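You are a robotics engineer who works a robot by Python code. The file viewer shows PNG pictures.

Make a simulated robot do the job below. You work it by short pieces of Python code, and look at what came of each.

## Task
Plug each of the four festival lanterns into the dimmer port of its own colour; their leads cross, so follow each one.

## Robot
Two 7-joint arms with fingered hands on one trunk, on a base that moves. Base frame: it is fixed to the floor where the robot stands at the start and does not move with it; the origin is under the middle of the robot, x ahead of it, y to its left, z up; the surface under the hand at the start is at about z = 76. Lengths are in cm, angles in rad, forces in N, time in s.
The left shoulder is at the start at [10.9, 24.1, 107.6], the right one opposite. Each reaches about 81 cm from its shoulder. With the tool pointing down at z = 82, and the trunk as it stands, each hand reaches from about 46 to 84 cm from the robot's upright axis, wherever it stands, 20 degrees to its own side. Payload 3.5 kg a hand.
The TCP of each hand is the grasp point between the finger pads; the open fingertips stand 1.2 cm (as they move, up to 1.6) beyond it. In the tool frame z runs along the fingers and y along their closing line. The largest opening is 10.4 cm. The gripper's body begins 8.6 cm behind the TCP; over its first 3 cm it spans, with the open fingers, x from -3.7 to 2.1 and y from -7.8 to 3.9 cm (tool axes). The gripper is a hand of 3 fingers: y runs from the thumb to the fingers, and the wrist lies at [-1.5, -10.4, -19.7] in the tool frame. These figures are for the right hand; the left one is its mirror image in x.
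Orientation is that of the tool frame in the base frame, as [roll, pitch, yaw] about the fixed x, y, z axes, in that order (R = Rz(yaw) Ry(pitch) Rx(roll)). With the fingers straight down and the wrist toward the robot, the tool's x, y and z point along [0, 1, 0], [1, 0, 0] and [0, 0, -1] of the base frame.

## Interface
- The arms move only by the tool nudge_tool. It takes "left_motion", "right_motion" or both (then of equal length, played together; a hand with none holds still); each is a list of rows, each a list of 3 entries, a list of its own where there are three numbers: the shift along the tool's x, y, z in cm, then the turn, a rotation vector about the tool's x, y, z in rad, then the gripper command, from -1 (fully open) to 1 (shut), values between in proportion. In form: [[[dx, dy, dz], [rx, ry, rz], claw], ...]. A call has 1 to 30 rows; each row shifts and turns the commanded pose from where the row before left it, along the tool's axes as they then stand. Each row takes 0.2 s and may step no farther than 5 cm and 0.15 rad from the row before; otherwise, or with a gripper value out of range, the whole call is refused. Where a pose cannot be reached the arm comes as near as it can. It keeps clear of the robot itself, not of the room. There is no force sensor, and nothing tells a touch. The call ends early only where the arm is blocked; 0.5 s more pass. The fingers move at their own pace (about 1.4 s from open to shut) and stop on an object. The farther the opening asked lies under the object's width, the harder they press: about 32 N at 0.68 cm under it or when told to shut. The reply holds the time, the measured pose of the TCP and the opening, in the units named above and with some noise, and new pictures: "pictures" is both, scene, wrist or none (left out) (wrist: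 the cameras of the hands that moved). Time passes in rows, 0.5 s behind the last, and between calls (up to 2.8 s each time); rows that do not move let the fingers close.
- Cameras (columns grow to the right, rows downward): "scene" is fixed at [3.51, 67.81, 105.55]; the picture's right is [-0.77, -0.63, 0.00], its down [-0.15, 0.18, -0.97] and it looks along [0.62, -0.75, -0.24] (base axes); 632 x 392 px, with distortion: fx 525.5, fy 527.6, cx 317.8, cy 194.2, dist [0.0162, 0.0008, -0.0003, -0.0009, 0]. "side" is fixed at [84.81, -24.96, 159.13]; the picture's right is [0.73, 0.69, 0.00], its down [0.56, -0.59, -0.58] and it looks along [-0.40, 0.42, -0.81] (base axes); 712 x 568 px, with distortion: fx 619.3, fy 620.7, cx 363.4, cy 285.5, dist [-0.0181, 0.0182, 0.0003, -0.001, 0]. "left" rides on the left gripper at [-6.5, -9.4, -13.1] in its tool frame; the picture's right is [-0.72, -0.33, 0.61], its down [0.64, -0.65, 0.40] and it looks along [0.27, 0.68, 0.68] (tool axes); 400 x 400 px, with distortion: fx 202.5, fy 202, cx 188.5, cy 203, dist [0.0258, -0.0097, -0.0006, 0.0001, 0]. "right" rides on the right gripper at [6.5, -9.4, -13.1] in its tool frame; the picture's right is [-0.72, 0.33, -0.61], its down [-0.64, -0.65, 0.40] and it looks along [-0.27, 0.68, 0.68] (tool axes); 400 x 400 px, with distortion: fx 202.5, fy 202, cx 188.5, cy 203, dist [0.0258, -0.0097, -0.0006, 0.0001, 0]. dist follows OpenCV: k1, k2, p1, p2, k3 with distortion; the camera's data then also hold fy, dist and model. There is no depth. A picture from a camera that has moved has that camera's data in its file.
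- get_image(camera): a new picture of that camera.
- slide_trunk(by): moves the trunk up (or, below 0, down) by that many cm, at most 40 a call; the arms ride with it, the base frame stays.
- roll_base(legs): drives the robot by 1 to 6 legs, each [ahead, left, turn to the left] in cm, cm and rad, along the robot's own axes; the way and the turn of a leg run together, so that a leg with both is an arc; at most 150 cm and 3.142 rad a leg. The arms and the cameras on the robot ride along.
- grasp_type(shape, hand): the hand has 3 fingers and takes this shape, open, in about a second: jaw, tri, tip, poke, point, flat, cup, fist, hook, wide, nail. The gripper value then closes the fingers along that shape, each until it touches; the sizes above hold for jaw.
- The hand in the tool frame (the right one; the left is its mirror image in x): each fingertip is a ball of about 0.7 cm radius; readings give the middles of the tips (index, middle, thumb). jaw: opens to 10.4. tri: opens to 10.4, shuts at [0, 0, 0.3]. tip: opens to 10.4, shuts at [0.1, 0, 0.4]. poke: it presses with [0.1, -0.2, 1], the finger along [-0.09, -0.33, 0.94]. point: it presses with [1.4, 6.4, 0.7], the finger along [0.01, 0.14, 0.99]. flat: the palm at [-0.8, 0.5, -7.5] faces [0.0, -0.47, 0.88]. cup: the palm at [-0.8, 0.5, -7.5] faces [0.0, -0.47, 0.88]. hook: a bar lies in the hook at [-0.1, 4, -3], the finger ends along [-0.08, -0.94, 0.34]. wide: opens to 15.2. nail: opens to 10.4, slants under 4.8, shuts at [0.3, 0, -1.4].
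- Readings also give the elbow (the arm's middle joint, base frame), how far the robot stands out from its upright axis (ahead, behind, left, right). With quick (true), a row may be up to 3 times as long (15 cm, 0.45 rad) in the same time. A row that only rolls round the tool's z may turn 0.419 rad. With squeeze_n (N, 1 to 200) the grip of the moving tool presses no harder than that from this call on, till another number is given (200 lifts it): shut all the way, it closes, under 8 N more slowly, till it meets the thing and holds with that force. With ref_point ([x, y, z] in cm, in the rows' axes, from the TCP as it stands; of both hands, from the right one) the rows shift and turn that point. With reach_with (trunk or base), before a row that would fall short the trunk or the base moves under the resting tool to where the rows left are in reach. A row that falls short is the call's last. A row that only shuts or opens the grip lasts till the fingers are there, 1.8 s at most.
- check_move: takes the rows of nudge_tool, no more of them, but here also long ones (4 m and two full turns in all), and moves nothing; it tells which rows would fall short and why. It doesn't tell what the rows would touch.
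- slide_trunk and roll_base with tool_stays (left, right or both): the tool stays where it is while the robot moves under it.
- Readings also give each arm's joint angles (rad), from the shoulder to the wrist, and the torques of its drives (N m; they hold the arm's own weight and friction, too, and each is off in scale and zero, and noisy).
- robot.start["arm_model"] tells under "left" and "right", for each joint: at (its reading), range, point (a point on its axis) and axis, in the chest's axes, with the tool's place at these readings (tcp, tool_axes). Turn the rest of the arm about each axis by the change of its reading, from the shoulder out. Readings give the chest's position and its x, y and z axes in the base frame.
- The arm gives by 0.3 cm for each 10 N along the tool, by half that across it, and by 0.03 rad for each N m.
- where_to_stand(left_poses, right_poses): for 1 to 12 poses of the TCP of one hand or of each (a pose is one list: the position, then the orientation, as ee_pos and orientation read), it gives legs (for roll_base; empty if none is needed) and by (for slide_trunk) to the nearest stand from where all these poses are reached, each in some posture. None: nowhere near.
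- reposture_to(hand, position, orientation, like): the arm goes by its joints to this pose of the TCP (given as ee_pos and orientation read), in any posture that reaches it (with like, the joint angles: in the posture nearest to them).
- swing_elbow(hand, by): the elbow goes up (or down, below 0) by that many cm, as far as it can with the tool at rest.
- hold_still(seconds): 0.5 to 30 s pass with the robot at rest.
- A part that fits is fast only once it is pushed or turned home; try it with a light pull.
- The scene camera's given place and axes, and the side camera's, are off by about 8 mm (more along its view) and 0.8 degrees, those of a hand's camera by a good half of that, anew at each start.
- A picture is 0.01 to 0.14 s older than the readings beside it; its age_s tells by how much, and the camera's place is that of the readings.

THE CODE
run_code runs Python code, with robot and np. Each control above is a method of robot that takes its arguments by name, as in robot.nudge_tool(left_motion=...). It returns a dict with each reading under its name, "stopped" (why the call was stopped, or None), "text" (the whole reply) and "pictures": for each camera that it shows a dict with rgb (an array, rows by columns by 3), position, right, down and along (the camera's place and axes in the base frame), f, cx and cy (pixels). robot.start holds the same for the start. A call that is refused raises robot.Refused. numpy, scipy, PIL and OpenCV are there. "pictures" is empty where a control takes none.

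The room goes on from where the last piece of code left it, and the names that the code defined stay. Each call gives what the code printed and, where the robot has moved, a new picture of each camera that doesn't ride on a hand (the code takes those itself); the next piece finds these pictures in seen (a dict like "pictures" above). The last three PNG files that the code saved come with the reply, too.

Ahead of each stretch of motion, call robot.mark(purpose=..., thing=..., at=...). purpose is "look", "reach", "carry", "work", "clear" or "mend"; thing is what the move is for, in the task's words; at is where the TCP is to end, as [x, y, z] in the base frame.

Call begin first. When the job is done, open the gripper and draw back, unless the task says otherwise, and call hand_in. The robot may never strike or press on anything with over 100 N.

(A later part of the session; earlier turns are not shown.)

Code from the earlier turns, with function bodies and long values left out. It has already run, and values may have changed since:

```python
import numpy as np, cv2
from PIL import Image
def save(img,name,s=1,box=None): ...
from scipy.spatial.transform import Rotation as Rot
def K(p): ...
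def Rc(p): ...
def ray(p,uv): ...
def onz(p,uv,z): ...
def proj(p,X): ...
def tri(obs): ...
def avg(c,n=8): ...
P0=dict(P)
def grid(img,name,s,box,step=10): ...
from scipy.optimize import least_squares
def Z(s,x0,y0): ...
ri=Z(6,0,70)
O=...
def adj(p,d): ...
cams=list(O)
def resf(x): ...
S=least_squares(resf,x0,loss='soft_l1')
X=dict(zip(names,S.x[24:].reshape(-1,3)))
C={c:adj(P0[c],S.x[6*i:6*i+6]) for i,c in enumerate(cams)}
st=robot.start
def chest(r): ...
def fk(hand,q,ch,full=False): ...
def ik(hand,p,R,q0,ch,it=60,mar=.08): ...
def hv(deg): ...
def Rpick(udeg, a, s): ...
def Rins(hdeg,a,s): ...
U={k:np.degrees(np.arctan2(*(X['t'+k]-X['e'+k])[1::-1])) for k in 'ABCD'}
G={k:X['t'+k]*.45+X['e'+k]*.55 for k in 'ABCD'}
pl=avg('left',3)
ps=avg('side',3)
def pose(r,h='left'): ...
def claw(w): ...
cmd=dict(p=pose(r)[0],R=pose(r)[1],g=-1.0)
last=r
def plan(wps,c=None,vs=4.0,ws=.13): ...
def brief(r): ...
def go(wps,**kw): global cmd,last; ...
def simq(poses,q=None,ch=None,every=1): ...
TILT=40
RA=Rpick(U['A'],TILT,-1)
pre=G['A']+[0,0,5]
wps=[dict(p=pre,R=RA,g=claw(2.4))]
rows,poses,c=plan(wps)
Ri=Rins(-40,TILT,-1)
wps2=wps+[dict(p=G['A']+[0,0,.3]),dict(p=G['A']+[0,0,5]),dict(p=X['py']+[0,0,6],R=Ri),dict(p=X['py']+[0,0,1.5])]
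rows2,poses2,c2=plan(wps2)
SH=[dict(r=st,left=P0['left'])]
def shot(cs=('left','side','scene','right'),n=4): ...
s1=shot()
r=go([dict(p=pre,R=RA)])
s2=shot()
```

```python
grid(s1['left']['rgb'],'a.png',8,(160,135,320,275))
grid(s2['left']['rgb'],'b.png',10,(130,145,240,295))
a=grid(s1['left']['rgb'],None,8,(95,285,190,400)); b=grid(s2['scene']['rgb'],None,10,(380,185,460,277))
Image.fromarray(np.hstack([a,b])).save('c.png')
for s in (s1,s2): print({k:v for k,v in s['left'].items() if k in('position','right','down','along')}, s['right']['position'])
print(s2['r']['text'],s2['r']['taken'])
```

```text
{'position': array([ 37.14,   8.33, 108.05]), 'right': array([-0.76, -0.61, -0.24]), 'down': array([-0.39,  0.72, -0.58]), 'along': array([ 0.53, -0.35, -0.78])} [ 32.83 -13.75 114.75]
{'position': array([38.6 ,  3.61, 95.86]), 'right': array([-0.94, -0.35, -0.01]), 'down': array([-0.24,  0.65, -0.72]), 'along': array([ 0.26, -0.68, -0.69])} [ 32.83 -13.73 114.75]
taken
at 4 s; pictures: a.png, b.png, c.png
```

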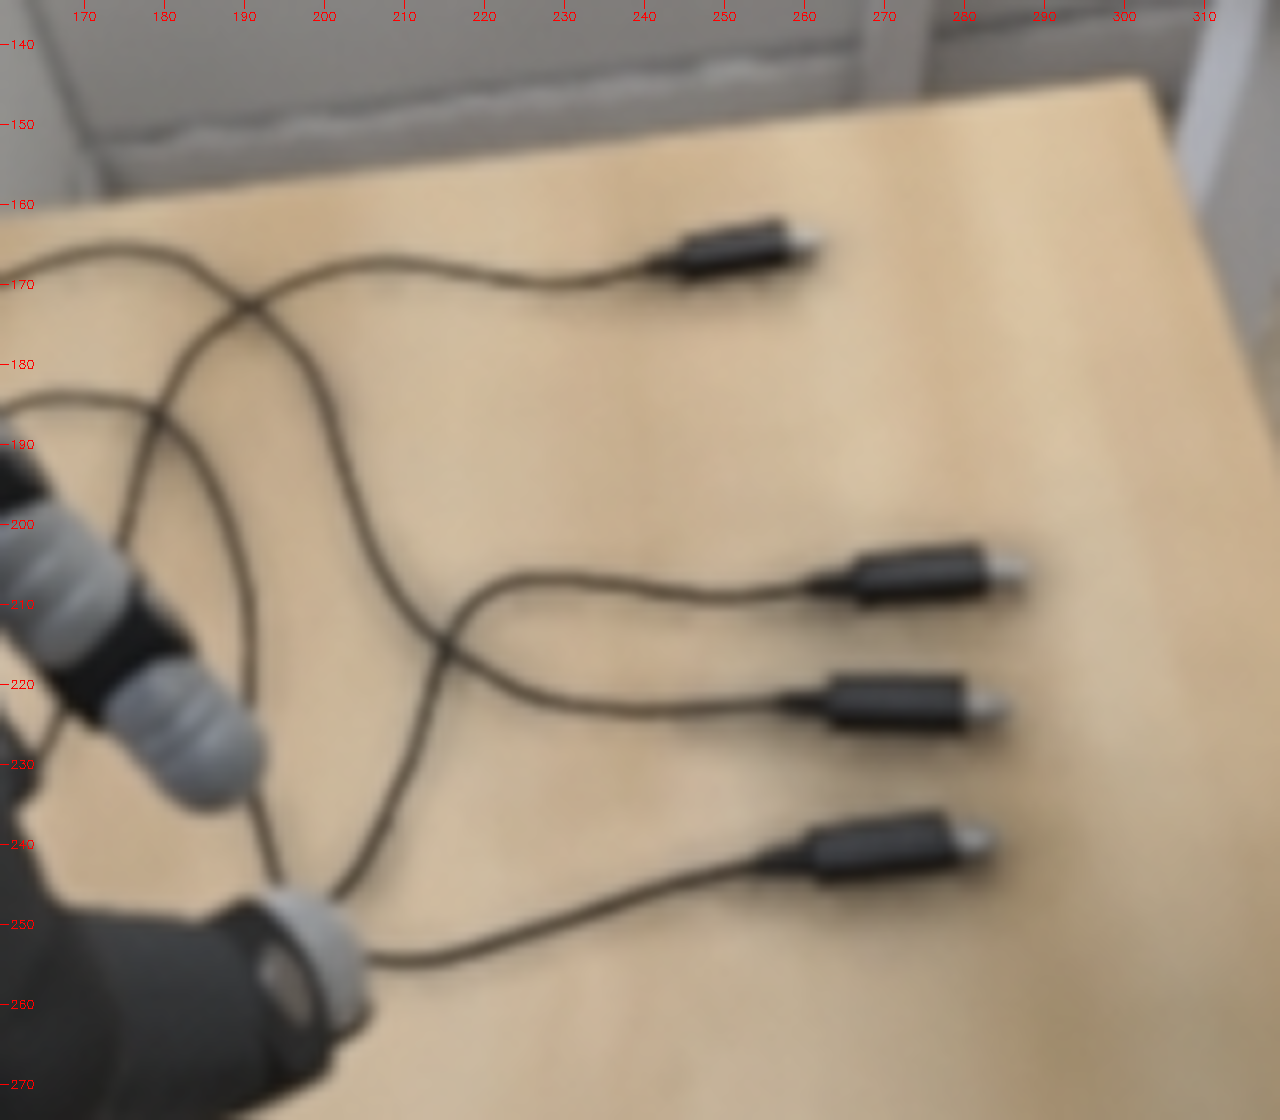

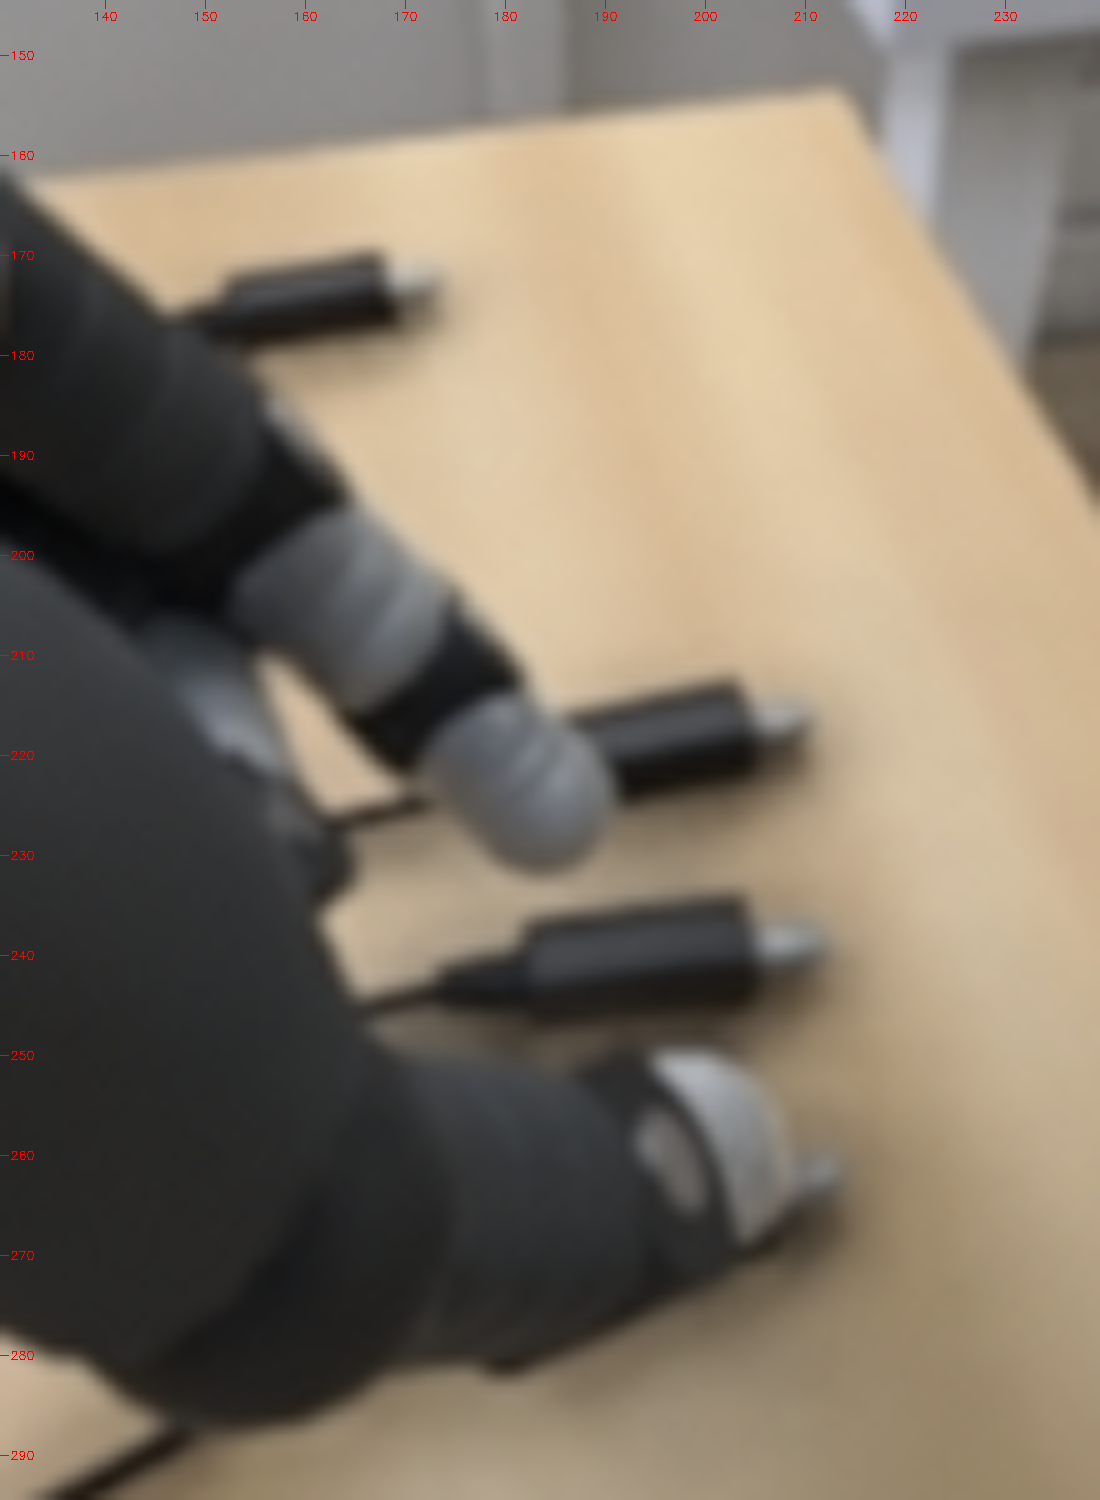

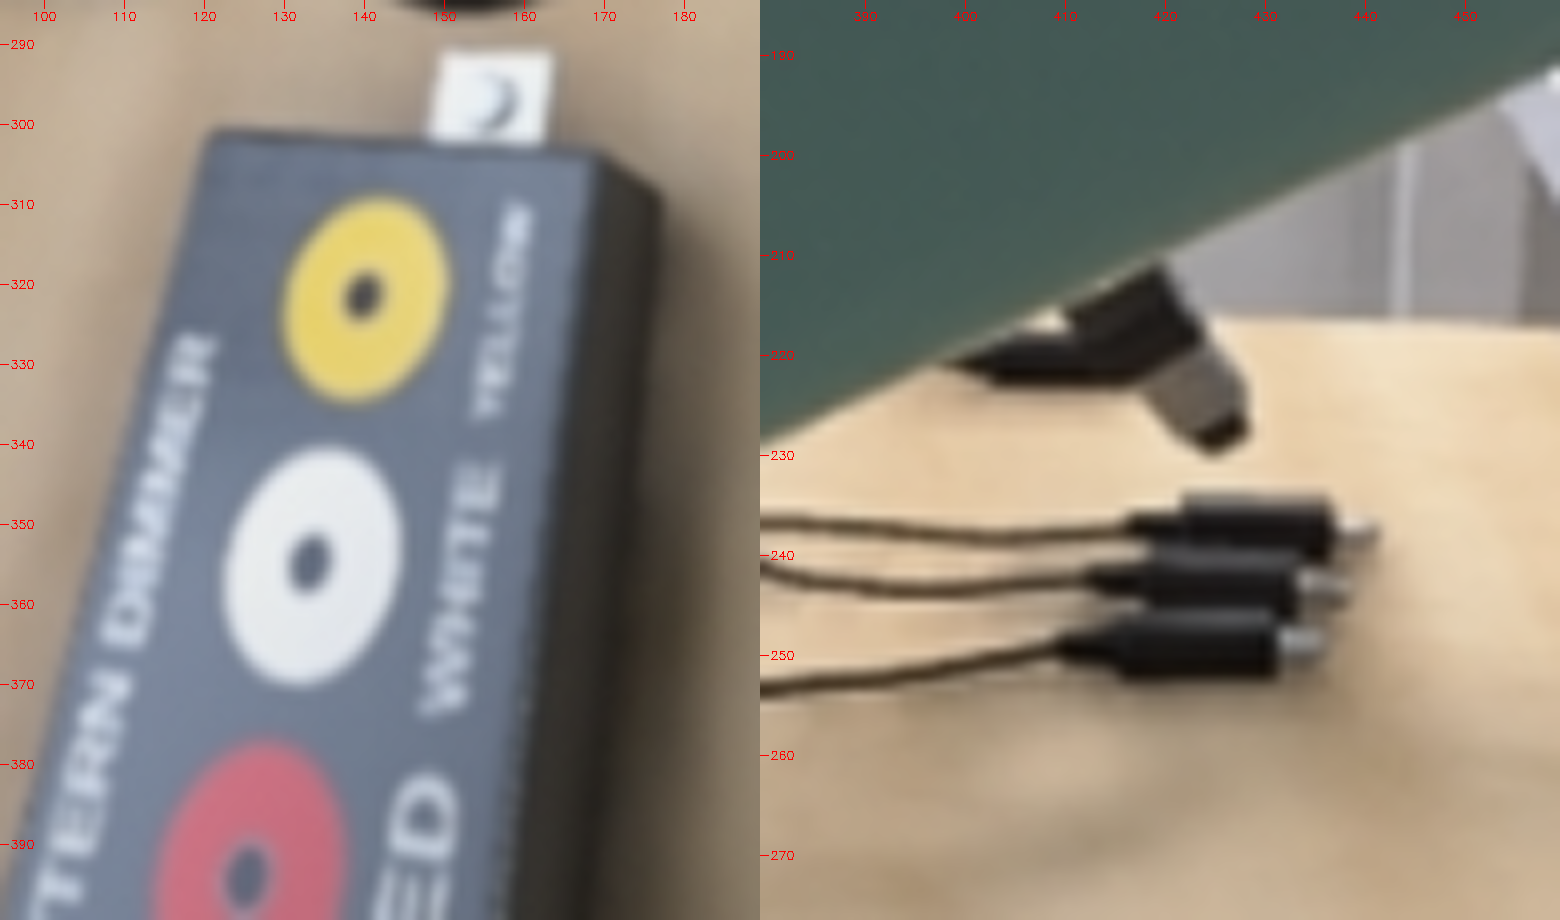

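```python
z1=Z(8,160,135); z2=Z(10,130,145); z3=Z(8,95,285); z4=Z(10,380,185); z5=Z(6,180,260); z6=Z(3,0,0)
V=[(c,P0[c],dict(O[c])) for c in O]
V[0][2]['TC']=(128.0,515.5); V[3][2]['TC']=ri(890,1353)
V.append(('left',s1['left'],dict(X4=z1(251,306),X3=z1(157,416),X2=z1(445,649),tD=z1(822,240),eD=z1(645,268),tC=z1(1029,569),eC=z1(806,588),tB=z1(1010,708),eB=z1(778,703),tA=z1(997,838),eA=z1(752,864),TC=z1(1143,77),
  py=z3(364,296),pw=z3(311,563),pr=z3(245,878),c3=z3(210,128),c4=z3(598,151))))
V.append(('left',s2['left'],dict(tD=z2(442,280),tC=z2(812,716),tB=z2(828,940),eB=z2(436,988),tA=z2(846,1170),TC=z2(843,89),X1=z6(221,934))))
r2=last; p2,R2=pose(r2)
FIX=[('left',s2['left'],p2+R2@np.array(r2['left_fingertips'][0]),z2(543,798),1.0),
     ('scene',s2['scene'],p2+R2@np.array(r2['left_fingertips'][2]),z4(1207-760,412),1.0),
     ('side',s2['side'],p2+R2@np.array(r2['left_fingertips'][2]),z5(378,522),1.0)]
D={c:S.x[6*i:6*i+6] for i,c in enumerate(cams)}
X['TC']=onz(C['side'],(128,515.5),76.2)
GR=[(['pb','pr','pw','py'],.02),(['c1','c2','c3','c4'],.05),(['X1','X2','X3','X4','X5','X6'],.08),(['tA','tB','tC','tD','eA','eB','eC','eD'],.05)]
def BA(verbose=True):
    global X,D,E
    names=sorted({k for v in V for k in v[2]}); nv=len(V)
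    def unpack(x): return {c:x[6*i:6*i+6] for i,c in enumerate(cams)},x[24:24+6*nv].reshape(-1,6),dict(zip(names,x[24+6*nv:].reshape(-1,3)))
    def f(x):
        D,E,X=unpack(x); r=[]
        for c in cams:
            k=1 if c in('side','scene') else .55
            r+=list(D[c][:3]/(np.array([.45,.45,.7])*k))+list(D[c][3:]/(.008*k))
        for (c,p,o),e in zip(V,E):
            k=1 if c in('left','right') else .01
            r+=list(e[:3]/(.03*k))+list(e[3:]/(.001*k))
            q=adj(p,D[c]+e); ns=list(o)
            r+=list(((proj(q,[X[n] for n in ns])-np.array([o[n] for n in ns]))/(.4 if c!='scene' else .5)).ravel())
        for c,p,Xw,uv,s in FIX: r+=list((proj(adj(p,D[c]),Xw)[0]-uv)/s)
        for grp,s in GR:
            z=np.array([X[n][2] for n in grp]); r+=list((z-z.mean())/s)
        return np.array(r)
    x0=np.r_[np.ravel([D[c] for c in cams]),np.zeros(6*nv),np.ravel([X[n] for n in names])]
    S=least_squares(f,x0,loss='soft_l1',x_scale='jac',max_nfev=40)
    D,E,Xn=unpack(S.x); X.update(Xn)
    for c in cams: print(c,D[c][:3],np.degrees(D[c][3:]))
    if verbose:
        for n in names: print(n,X[n],*[np.round(proj(adj(p,D[c]+e),X[n])[0]-o[n],1) for (c,p,o),e in zip(V,E) if n in o])
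    for c,p,Xw,uv,s in FIX: print('fix',c,proj(adj(p,D[c]),Xw)[0]-uv)
BA()
cal=lambda s,c: adj(s[c],D[c])
```

```text
side [-0.34 -0.38 -0.51] [-0.26  0.07  0.03]
scene [ 0.17 -0.49 -2.44] [ 0.14  0.11 -0.09]
left [ 0.26  0.2  -0.06] [ 0.11 -0.37  0.07]
right [-0.29  0.    0.27] [ 0.03 -0.15  0.16]
Lb [75.68  5.09 76.79] [-0.2  0.2] [0.  0.3] [ 0.  -0.7]
Lw [80.04 -1.59 76.76] [0.  0.1] [0.5 0.1] [-0.1 -0.5]
Ly [71.34 11.69 76.99] [ 0.2 -0.4] [ 0.1 -0.2] [0.1 0.8]
TC [ 45.75 -30.03  75.88] [-2.7 -0.2] [ 0.2 -0.4] [0.  0.2] [-0.4  0.3]
X1 [50.1   1.18 76.43] [1.  0.2] [2.5 0.1] [-0.  0.] [-0.4 -0.1] [ 0.  -0.2]
X2 [51.49 -5.9  76.41] [-0.2 -0.3] [-1.5  0.2] [0.4 0.1] [-0.   0.1]
X3 [62.39 -8.19 76.42] [-0.  -0.1] [-0.4  0.3] [0.1 0.1] [0.5 0. ] [-0. -0.]
X4 [ 62.62 -12.53  76.4 ] [-0.5 -0.2] [-1.7  0. ] [-0.1  0. ] [0.4 0.3] [-0.4  0.1]
X5 [58.04  7.61 76.43] [-0.2  0. ] [-0.5  0.3] [0.2 0. ]
X6 [65.54  4.3  76.39] [ 0.3 -0.5] [-0.2 -0.1] [ 0.2 -0.3] [0.1 0.7]
c1 [39.25 22.26 79.98] [-0.4 -0.1] [0.1 0.1] [-0.4 -0.1]
c2 [45.4  26.34 79.97] [-0.3 -0.2] [-0.2 -0.1] [-0.  -0.1]
c3 [53.47 13.96 79.99] [-0.   0.3] [ 0.7 -0.1] [-0.1 -0. ] [-0.2  0.2]
c4 [47.37 10.01 80.  ] [-0.3  0.1] [-0.3 -0. ] [-0.3 -0.3] [0.4 0.3]
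eA [43.22 -4.65 76.7 ] [0.2 0.1] [-0.3 -0.2] [-0.1  0.1] [0.2 0. ]
eB [44.59 -8.16 76.7 ] [-0.2  0.1] [ 0.1 -0.2] [-0.2  0.5] [-0.3 -0.1] [-0.2  0.1]
eC [ 45.4  -11.04  76.7 ] [0.1 0.1] [0. 0.] [-0.2  0.1] [-0.1 -0.1]
eD [ 53.43 -18.09  76.7 ] [0.  0.1] [ 0.5 -0. ] [-0.2 -0.1] [-0.1 -0.1]
pb [43.58 22.44 80.13] [ 0.2 -0.1] [ 0.1 -0. ] [ 0.1 -0.1]
pr [45.46 19.61 80.13] [0.1 0. ] [-0.1 -0.1] [0.1 0. ] [0.1 0. ]
pw [47.31 16.75 80.13] [0.2 0. ] [ 0.1 -0.1] [0.2 0.1] [-0.1 -0. ]
py [49.17 13.9  80.13] [0.3 0.1] [0.1 0.1] [0.2 0.1] [-0.  0.]
tA [39.68 -7.56 76.7 ] [-0. -0.] [-0.2  0.1] [-0.1  0.1] [ 0.3 -0.1] [-0.2 -0. ]
tB [ 40.63 -10.35  76.69] [ 0.2 -0. ] [0.2 0.2] [-0.  -0.1] [ 0.4 -0.1] [-0.1 -0.1]
tC [ 41.72 -13.67  76.69] [0.2 0.1] [0.4 0. ] [-0.  -0.5] [ 0.1 -0.1] [ 0.1 -0.1]
tD [ 49.88 -20.8   76.69] [0.3 0.2] [ 0.3 -0.2] [-0.1 -0.5] [ 0.4 -0.1] [0.2 0. ]
fix left [0.34 1.52]
fix scene [-0.25 -0.62]
fix side [-0.38  1.5 ]
at 4 s; pictures: none, as the robot has not moved
```

```python
PIN=np.array([0,-.07,.33])
def graspT(t,e,zc=76.78,back=2.3,tilt=TILT):
    u=(t-e); u[2]=0; u/=np.linalg.norm(u); g=t-u*back; g[2]=zc
    R=Rpick(np.degrees(np.arctan2(u[1],u[0])),tilt,-1)
    return g-R@PIN,R
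pg,Rg=graspT(X['tA'],X['eA'],zc=76.82); print(pg)
off=pose(last)[0]-cmd['p']
robot.mark(purpose='reach',thing="yellow lantern's plug",at=[float(v) for v in pg])
r=go([dict(p=pg-off+[0,0,2],R=Rg),dict(p=pg-off,n=2)])
s3=shot()
def trio(s,Xc,hw=(45,35,35,35),name='a.png',cs=('left','side','scene','right'),pts=None,size=700):
    ims=[]
    for c,h in zip(cs,hw):
        q=cal(s,c); uv=proj(q,Xc)[0]; H,W=q['rgb'].shape[:2]
        x0=int(np.clip(round(uv[0])-h,0,W-2*h));y0=int(np.clip(round(uv[1])-h,0,H-2*h)); sc_=size//(2*h)
        im=grid(q['rgb'],None,sc_,(x0,y0,x0+2*h,y0+2*h)); print(c,'x0,y0,s',x0,y0,sc_)
        if pts is not None:
            for a in proj(q,pts): cv2.circle(im,(int((a[0]-x0+.5)*sc_),int((a[1]-y0+.5)*sc_)),3,(0,255,0),-1)
        o=np.zeros((size,size,3),np.uint8); o[:im.shape[0],:im.shape[1]]=im; ims.append(o)
    im=np.hstack(ims) if len(ims)<4 else np.vstack([np.hstack(ims[:2]),np.hstack(ims[2:])])
    Image.fromarray(im).save(name)
def tips(r): p,R=pose(r); return p+np.array(r['left_fingertips'])[[0,2]]@R.T
print(tips(r)); trio(s3,pg,hw=(35,35,35,35),pts=np.vstack([tips(r),X['tA'],X['eA']]))
```

```text
[41.67 -6.02 77.07]
t 5.0 stopped None p [41.73 -6.19 77.24] dp [ 0.   -0.02  0.  ] drot [-0.26  0.07  0.25] w 2.53
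  tips [[0.0, 1.76, 0.39], [0.85, -0.4, -4.73], [-0.06, -2.02, 0.33]] q [1.119, 0.482, -1.236, 1.796, 1.401, -0.841, 0.393] 
  tau [10.01, -1.08, 4.82, 2.13, 0.15, 0.16, -0.23] chest [9.01, -0.06, 108.21] elbow [32.99, 35.57, 90.13]
[[42.66 -7.71 76.95]
 [40.24 -4.8  77.02]]
left x0,y0,s 154 205 10
side x0,y0,s 209 339 10
scene x0,y0,s 386 212 10
right x0,y0,s 0 199 10
at 5 s; pictures: scene, side, a.png
```

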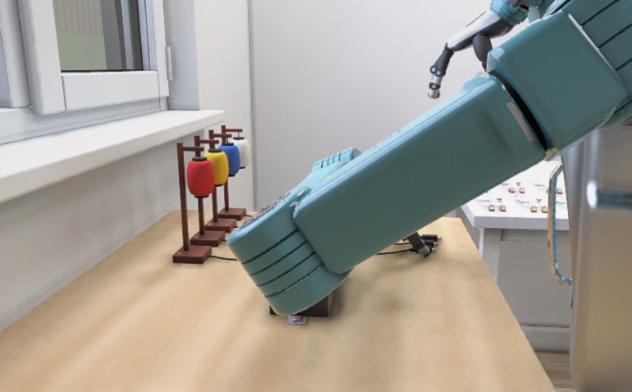

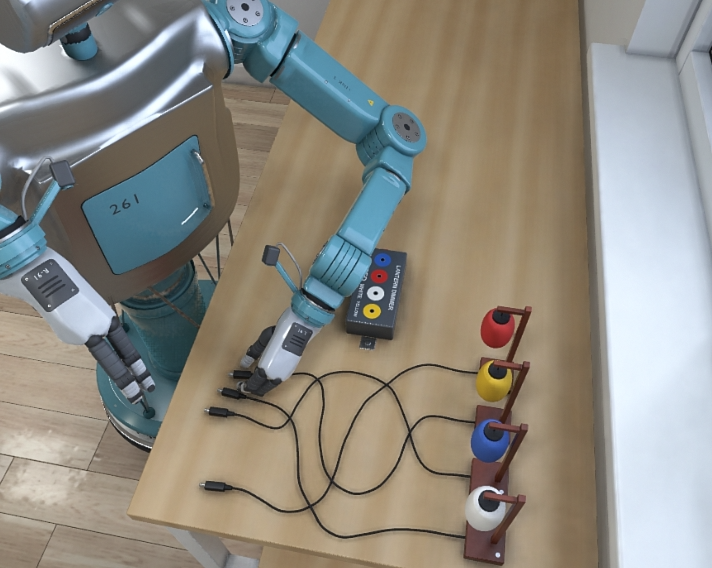

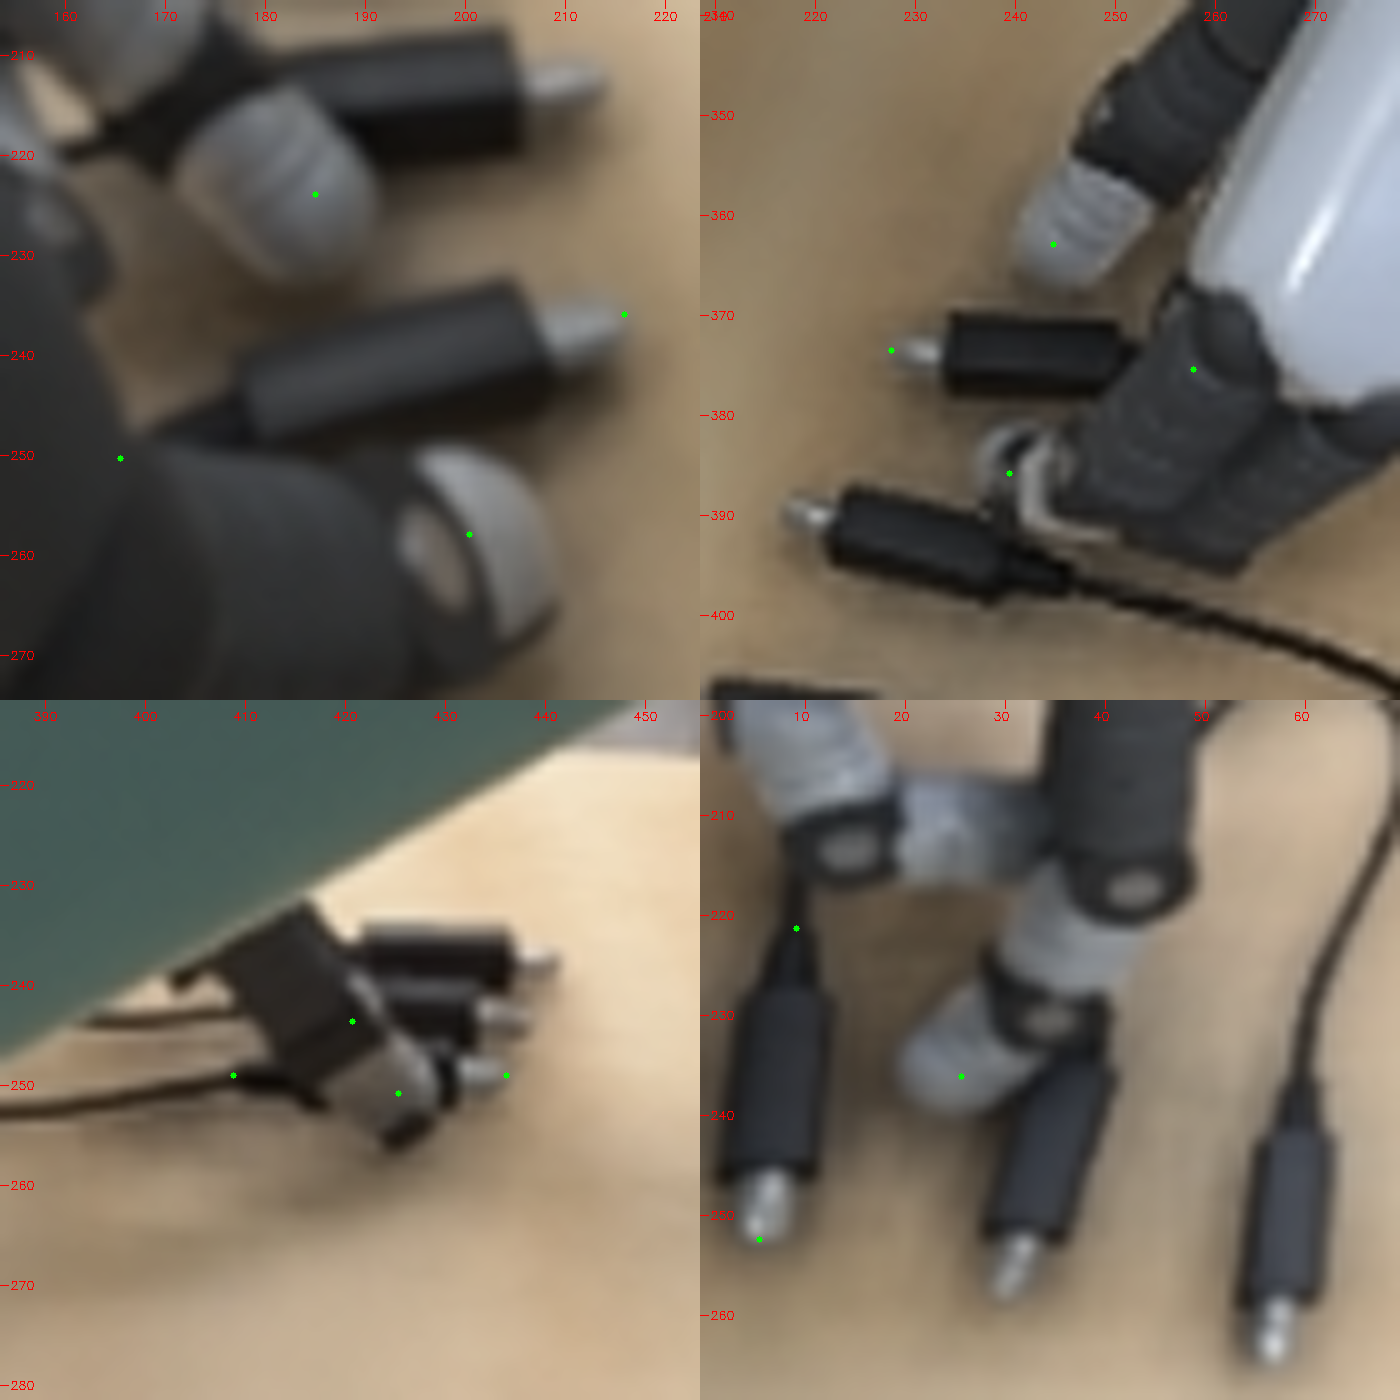

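```python
r=go([dict(p=[41.70,-6.05,76.98])])
r=go([dict(g=1.0)],squeeze_n=6)
s4=shot()
print(tips(r)); trio(s4,pg,hw=(35,35,35,35),pts=np.vstack([tips(r),X['tA'],X['eA']]))
```

```text
t 5.6 stopped None p [41.78 -6.1  77.  ] dp [ 0.08 -0.05  0.02] drot [-0.37  0.06  0.21] w 2.45
  tips [[0.04, 1.94, 0.43], [0.85, -0.4, -4.73], [-0.03, -1.97, 0.29]] q [1.117, 0.483, -1.236, 1.794, 1.405, -0.841, 0.387] 
  tau [9.49, -0.04, 2.79, 1.98, -0.12, -0.39, -0.31] chest [8.98, -0.05, 108.22] elbow [32.82, 35.83, 90.26]
t 6.4 stopped None p [41.72 -6.11 76.96] dp [ 0.02 -0.06 -0.02] drot [-0.26  0.07  0.25] w 1.71
  tips [[-0.08, 0.98, 0.32], [0.9, -0.47, -5.21], [-0.21, -1.3, 0.19]] q [1.115, 0.483, -1.237, 1.796, 1.401, -0.838, 0.389] 
  tau [9.74, -0.2, 4.88, 2.07, -0.17, 0.14, -0.27] chest [8.99, -0.07, 108.21] elbow [32.89, 35.93, 89.94]
[[42.14 -7.04 76.77]
 [40.67 -5.29 76.95]]
left x0,y0,s 153 205 10
side x0,y0,s 209 339 10
scene x0,y0,s 386 212 10
right x0,y0,s 0 199 10
at 6 s; pictures: scene, side, a.png
```

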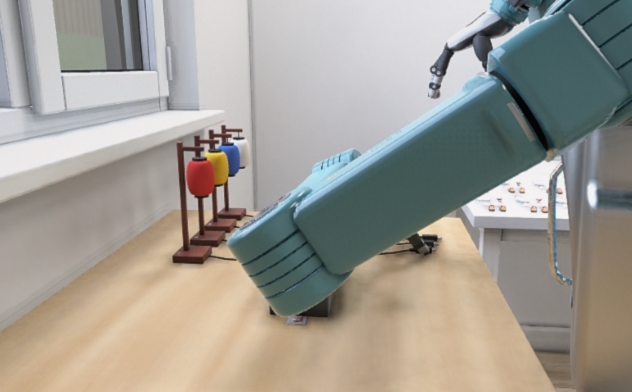

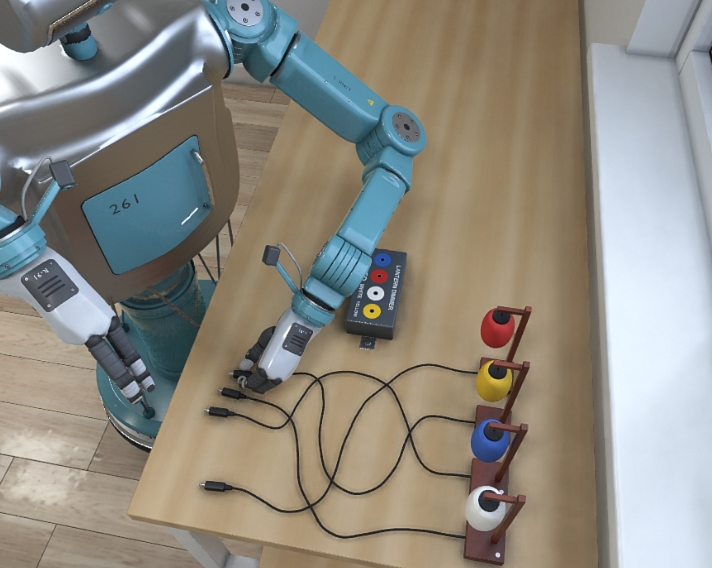

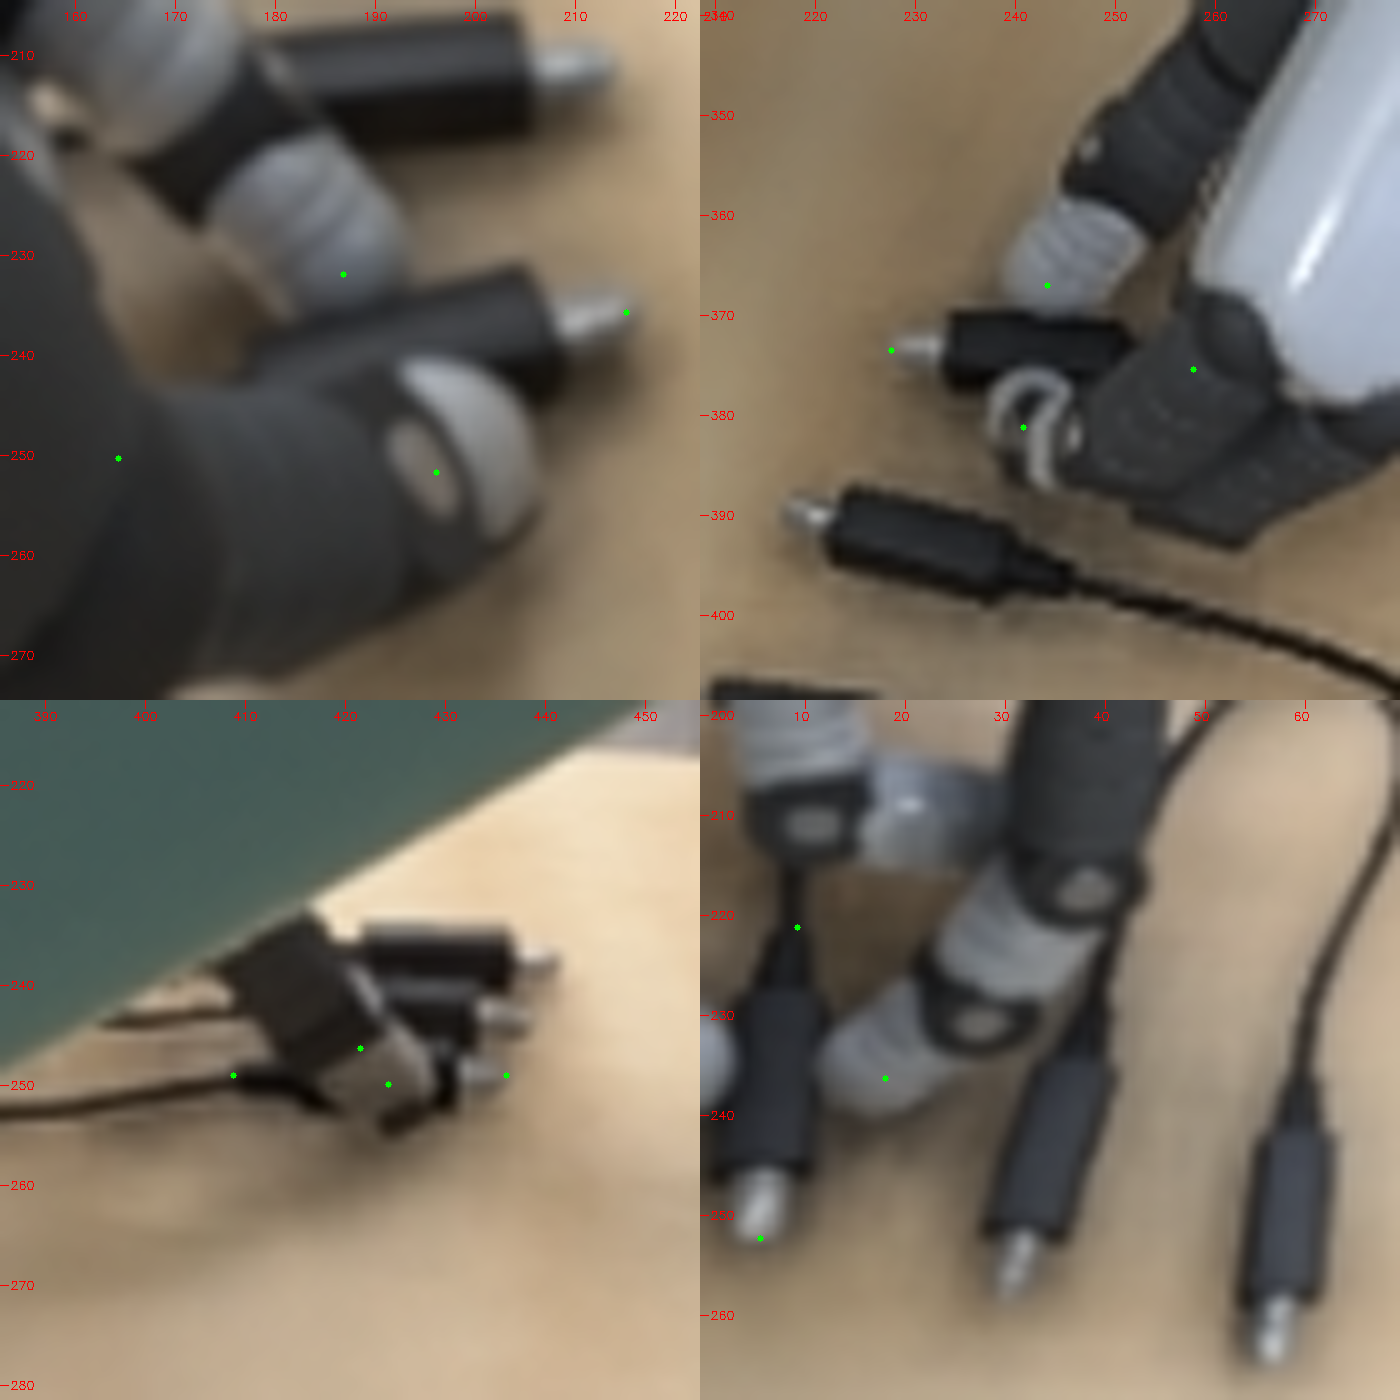

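```python
robot.mark(purpose='carry',thing="yellow lantern's plug",at=[float(v) for v in X['py']+[0,0,2]])
p=cmd['p']
r=go([dict(g=1.0,p=p+[0,0,.02],n=2),dict(p=p+[0,0,1.6],n=2),dict(p=p+[0,0,4],n=1)],squeeze_n=20)
s5=shot()
print(tips(r)); trio(s5,cmd['p'],hw=(35,35,35,35),pts=np.vstack([tips(r)]))
```

```text
t 7.9 stopped None p [41.73 -6.   80.95] dp [ 0.03  0.05 -0.03] drot [-0.12 -0.03  0.27] w 0.01
  tips [[-0.25, 0.54, 0.52], [0.84, -0.44, -4.65], [0.05, -0.56, 0.27]] q [1.175, 0.492, -1.203, 1.862, 1.408, -0.901, 0.478] 
  tau [12.02, -0.75, 5.81, 2.88, 0.35, 0.49, -0.11] chest [9.02, -0.07, 108.21] elbow [33.75, 36.02, 91.44]
[[41.67 -6.75 80.71]
 [41.27 -5.66 80.71]]
left x0,y0,s 154 203 10
side x0,y0,s 204 326 10
scene x0,y0,s 387 189 10
right x0,y0,s 0 190 10
at 8 s; pictures: scene, side, a.png
```

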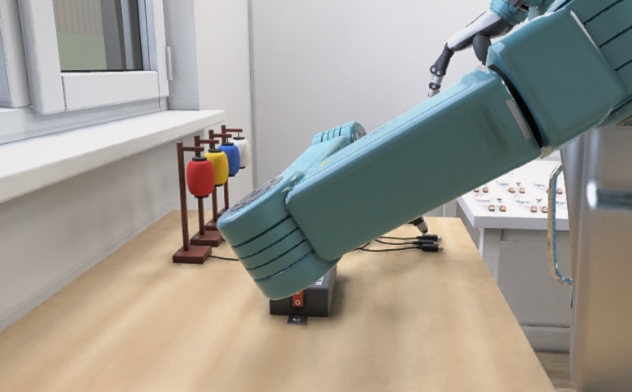

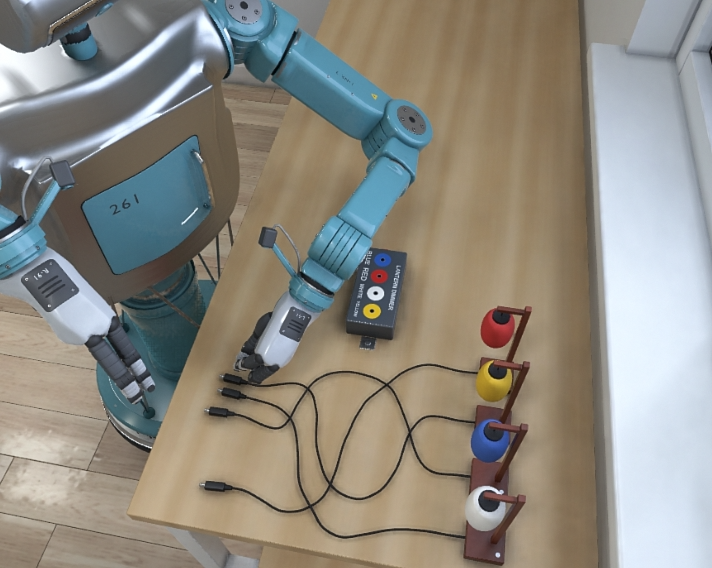

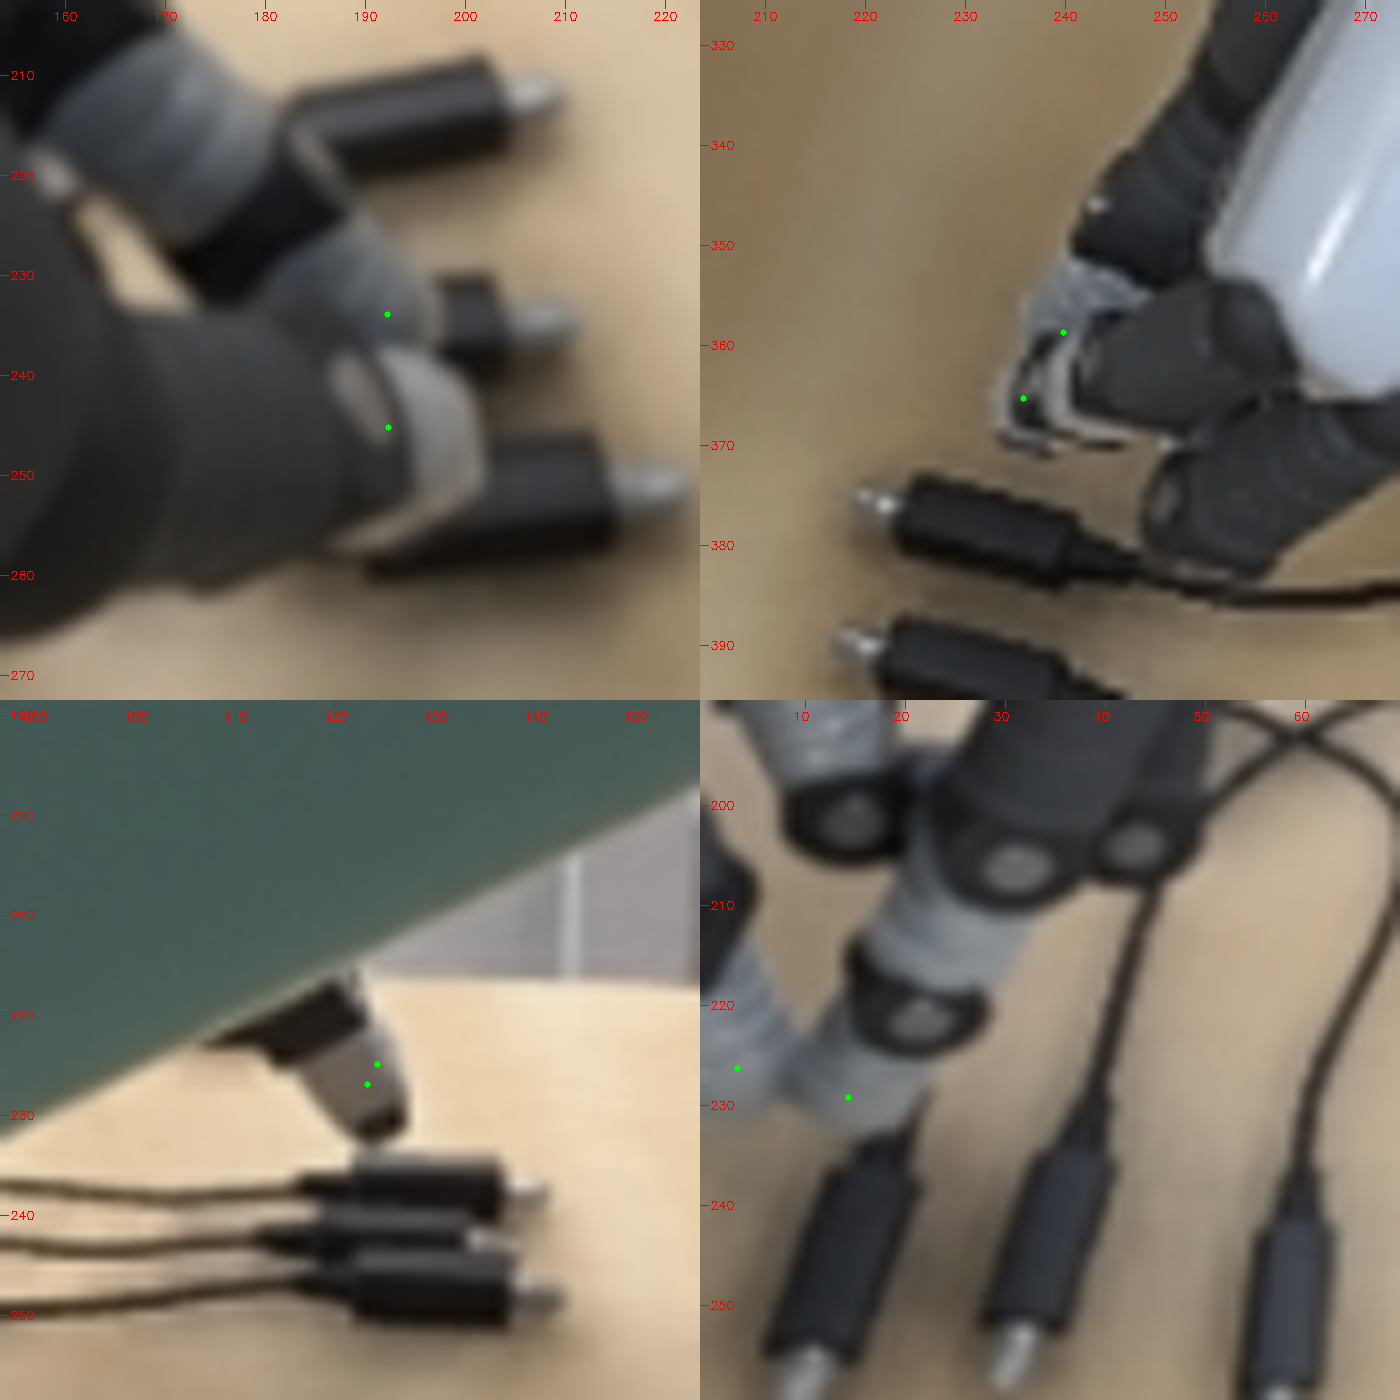

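```python
zl,zs,zc_=Z(10,154,203),Z(10,204,326),Z(10,387,189)
tA,res=tri([(cal(s5,'left'),zl(688,484)),(cal(s5,'side'),zs(149,496)),(cal(s5,'scene'),zc_(566,600))]); print(tA,res)
eA,res=tri([(cal(s5,'side'),zs(440,570)),(cal(s5,'scene'),zc_(297,582))]); print(eA,res,np.linalg.norm(eA-tA),np.degrees(np.arctan2(*(tA-eA)[1::-1])))
print(onz(cal(s5,'side'),zs(149,496),76.68),onz(cal(s5,'side'),zs(440,570),76.68))
robot.mark(purpose='mend',thing="yellow lantern's plug",at=[float(v) for v in (tA+eA)/2])
r=robot.grasp_type(shape='nail',hand='left'); last=r; cmd['g']=-1.0; brief(r)
pgn,Rn=graspT(tA,eA,tilt=25)
r=go([dict(p=pgn+[0,0,3],R=Rn,g=claw(2.3),gnow=True,n=7)])
s6=shot()
print(tips(r)); trio(s6,cmd['p'],hw=(50,35,35,50),pts=np.vstack([tips(r)]))
```

```text
[38.95 -8.68 76.7 ] [array([0.5, 0.3]), array([0.3, 0.3]), array([ 0.1, -0.3])]
[42.91 -6.5  76.67] [array([-0.4, -0.1]), array([-0.3,  0.1])] 4.5256264866828335 -151.19753707116527
[38.86 -8.68 76.68] [42.97 -6.47 76.68]
t 8.8 stopped None p [41.72 -6.   80.93] dp [ 0.02  0.05 -0.05] drot [-0.12 -0.03  0.27] w 9.6
  tips [[0.01, 5.44, 0.38], [0.84, -0.44, -4.65], [-0.05, -5.52, 0.29]] q [1.175, 0.492, -1.203, 1.862, 1.41, -0.899, 0.476] 
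  tau [11.51, -1.29, 5.6, 2.46, 0.35, 0.4, -0.07] chest [9.01, -0.07, 108.21] elbow [33.75, 36.02, 91.44]
t 10.8 stopped None p [41.07 -7.45 79.93] dp [-0.05  0.11 -0.15] drot [-0.18 -0.06 -0.01] w 2.55
  tips [[-0.21, 1.95, -1.39], [0.9, -0.39, -4.72], [-0.25, -2.05, -1.48]] q [1.302, 0.387, -1.312, 1.854, 1.295, -0.991, 0.405] 
  tau [11.91, -1.29, 6.22, 2.44, 0.23, 0.51, -0.11] chest [9.0, -0.07, 108.23] elbow [36.48, 32.84, 93.89]
[[42.36 -8.96 81.28]
 [40.43 -5.46 81.37]]
left x0,y0,s 138 190 7
side x0,y0,s 195 334 10
scene x0,y0,s 394 193 10
right x0,y0,s 0 188 7
at 11 s; pictures: scene, side, a.png
```

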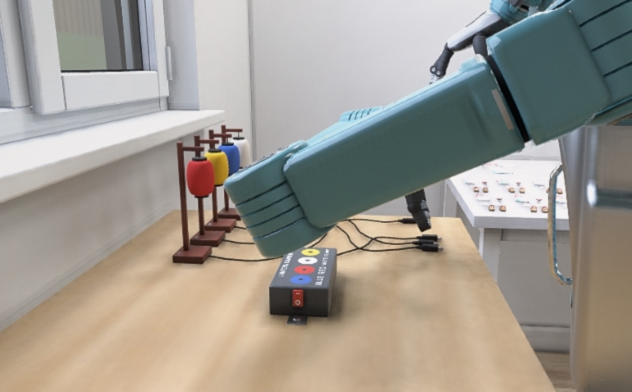

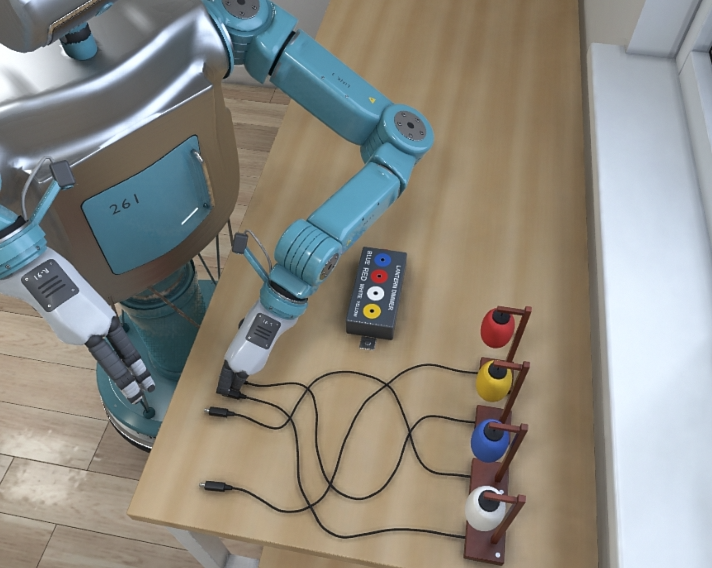

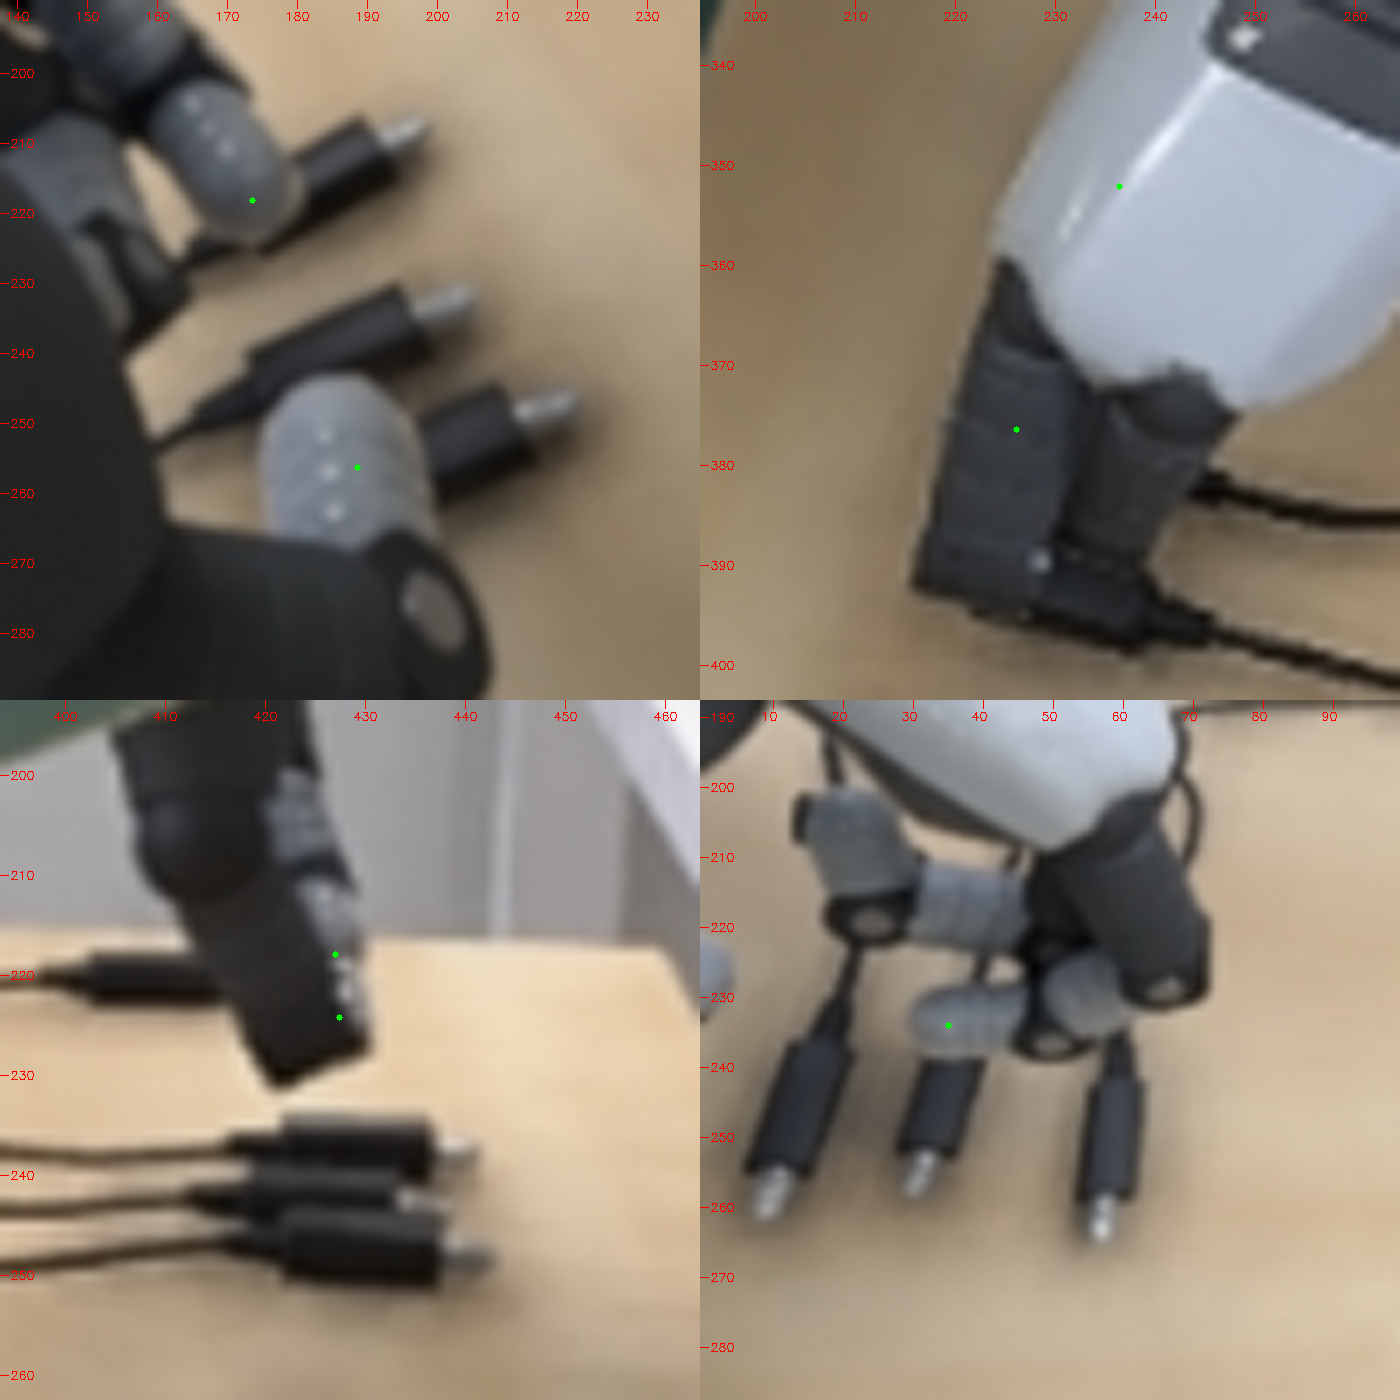

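```python
def gam(im,g=.6): return (255*(im/255.)**g).astype(np.uint8)
a=grid(gam(P0['left']['rgb']),None,10,(185,275,245,340)); b=grid(gam(P0['right']['rgb']),None,10,(130,280,190,345)); c=grid(gam(s6['right']['rgb']),None,10,(0,190,60,255))
Image.fromarray(np.hstack([a,b,c])).save('a.png')
a=grid(gam(P0['side']['rgb']),None,12,(420,130,480,185)); b=grid(gam(P0['side']['rgb']),None,12,(110,360,170,415))
Image.fromarray(np.hstack([a,b])).save('b.png')
save(gam(s6['left']['rgb'],.7),'c.png',3)
```

```text
at 11 s; pictures: a.png, b.png, c.png
```

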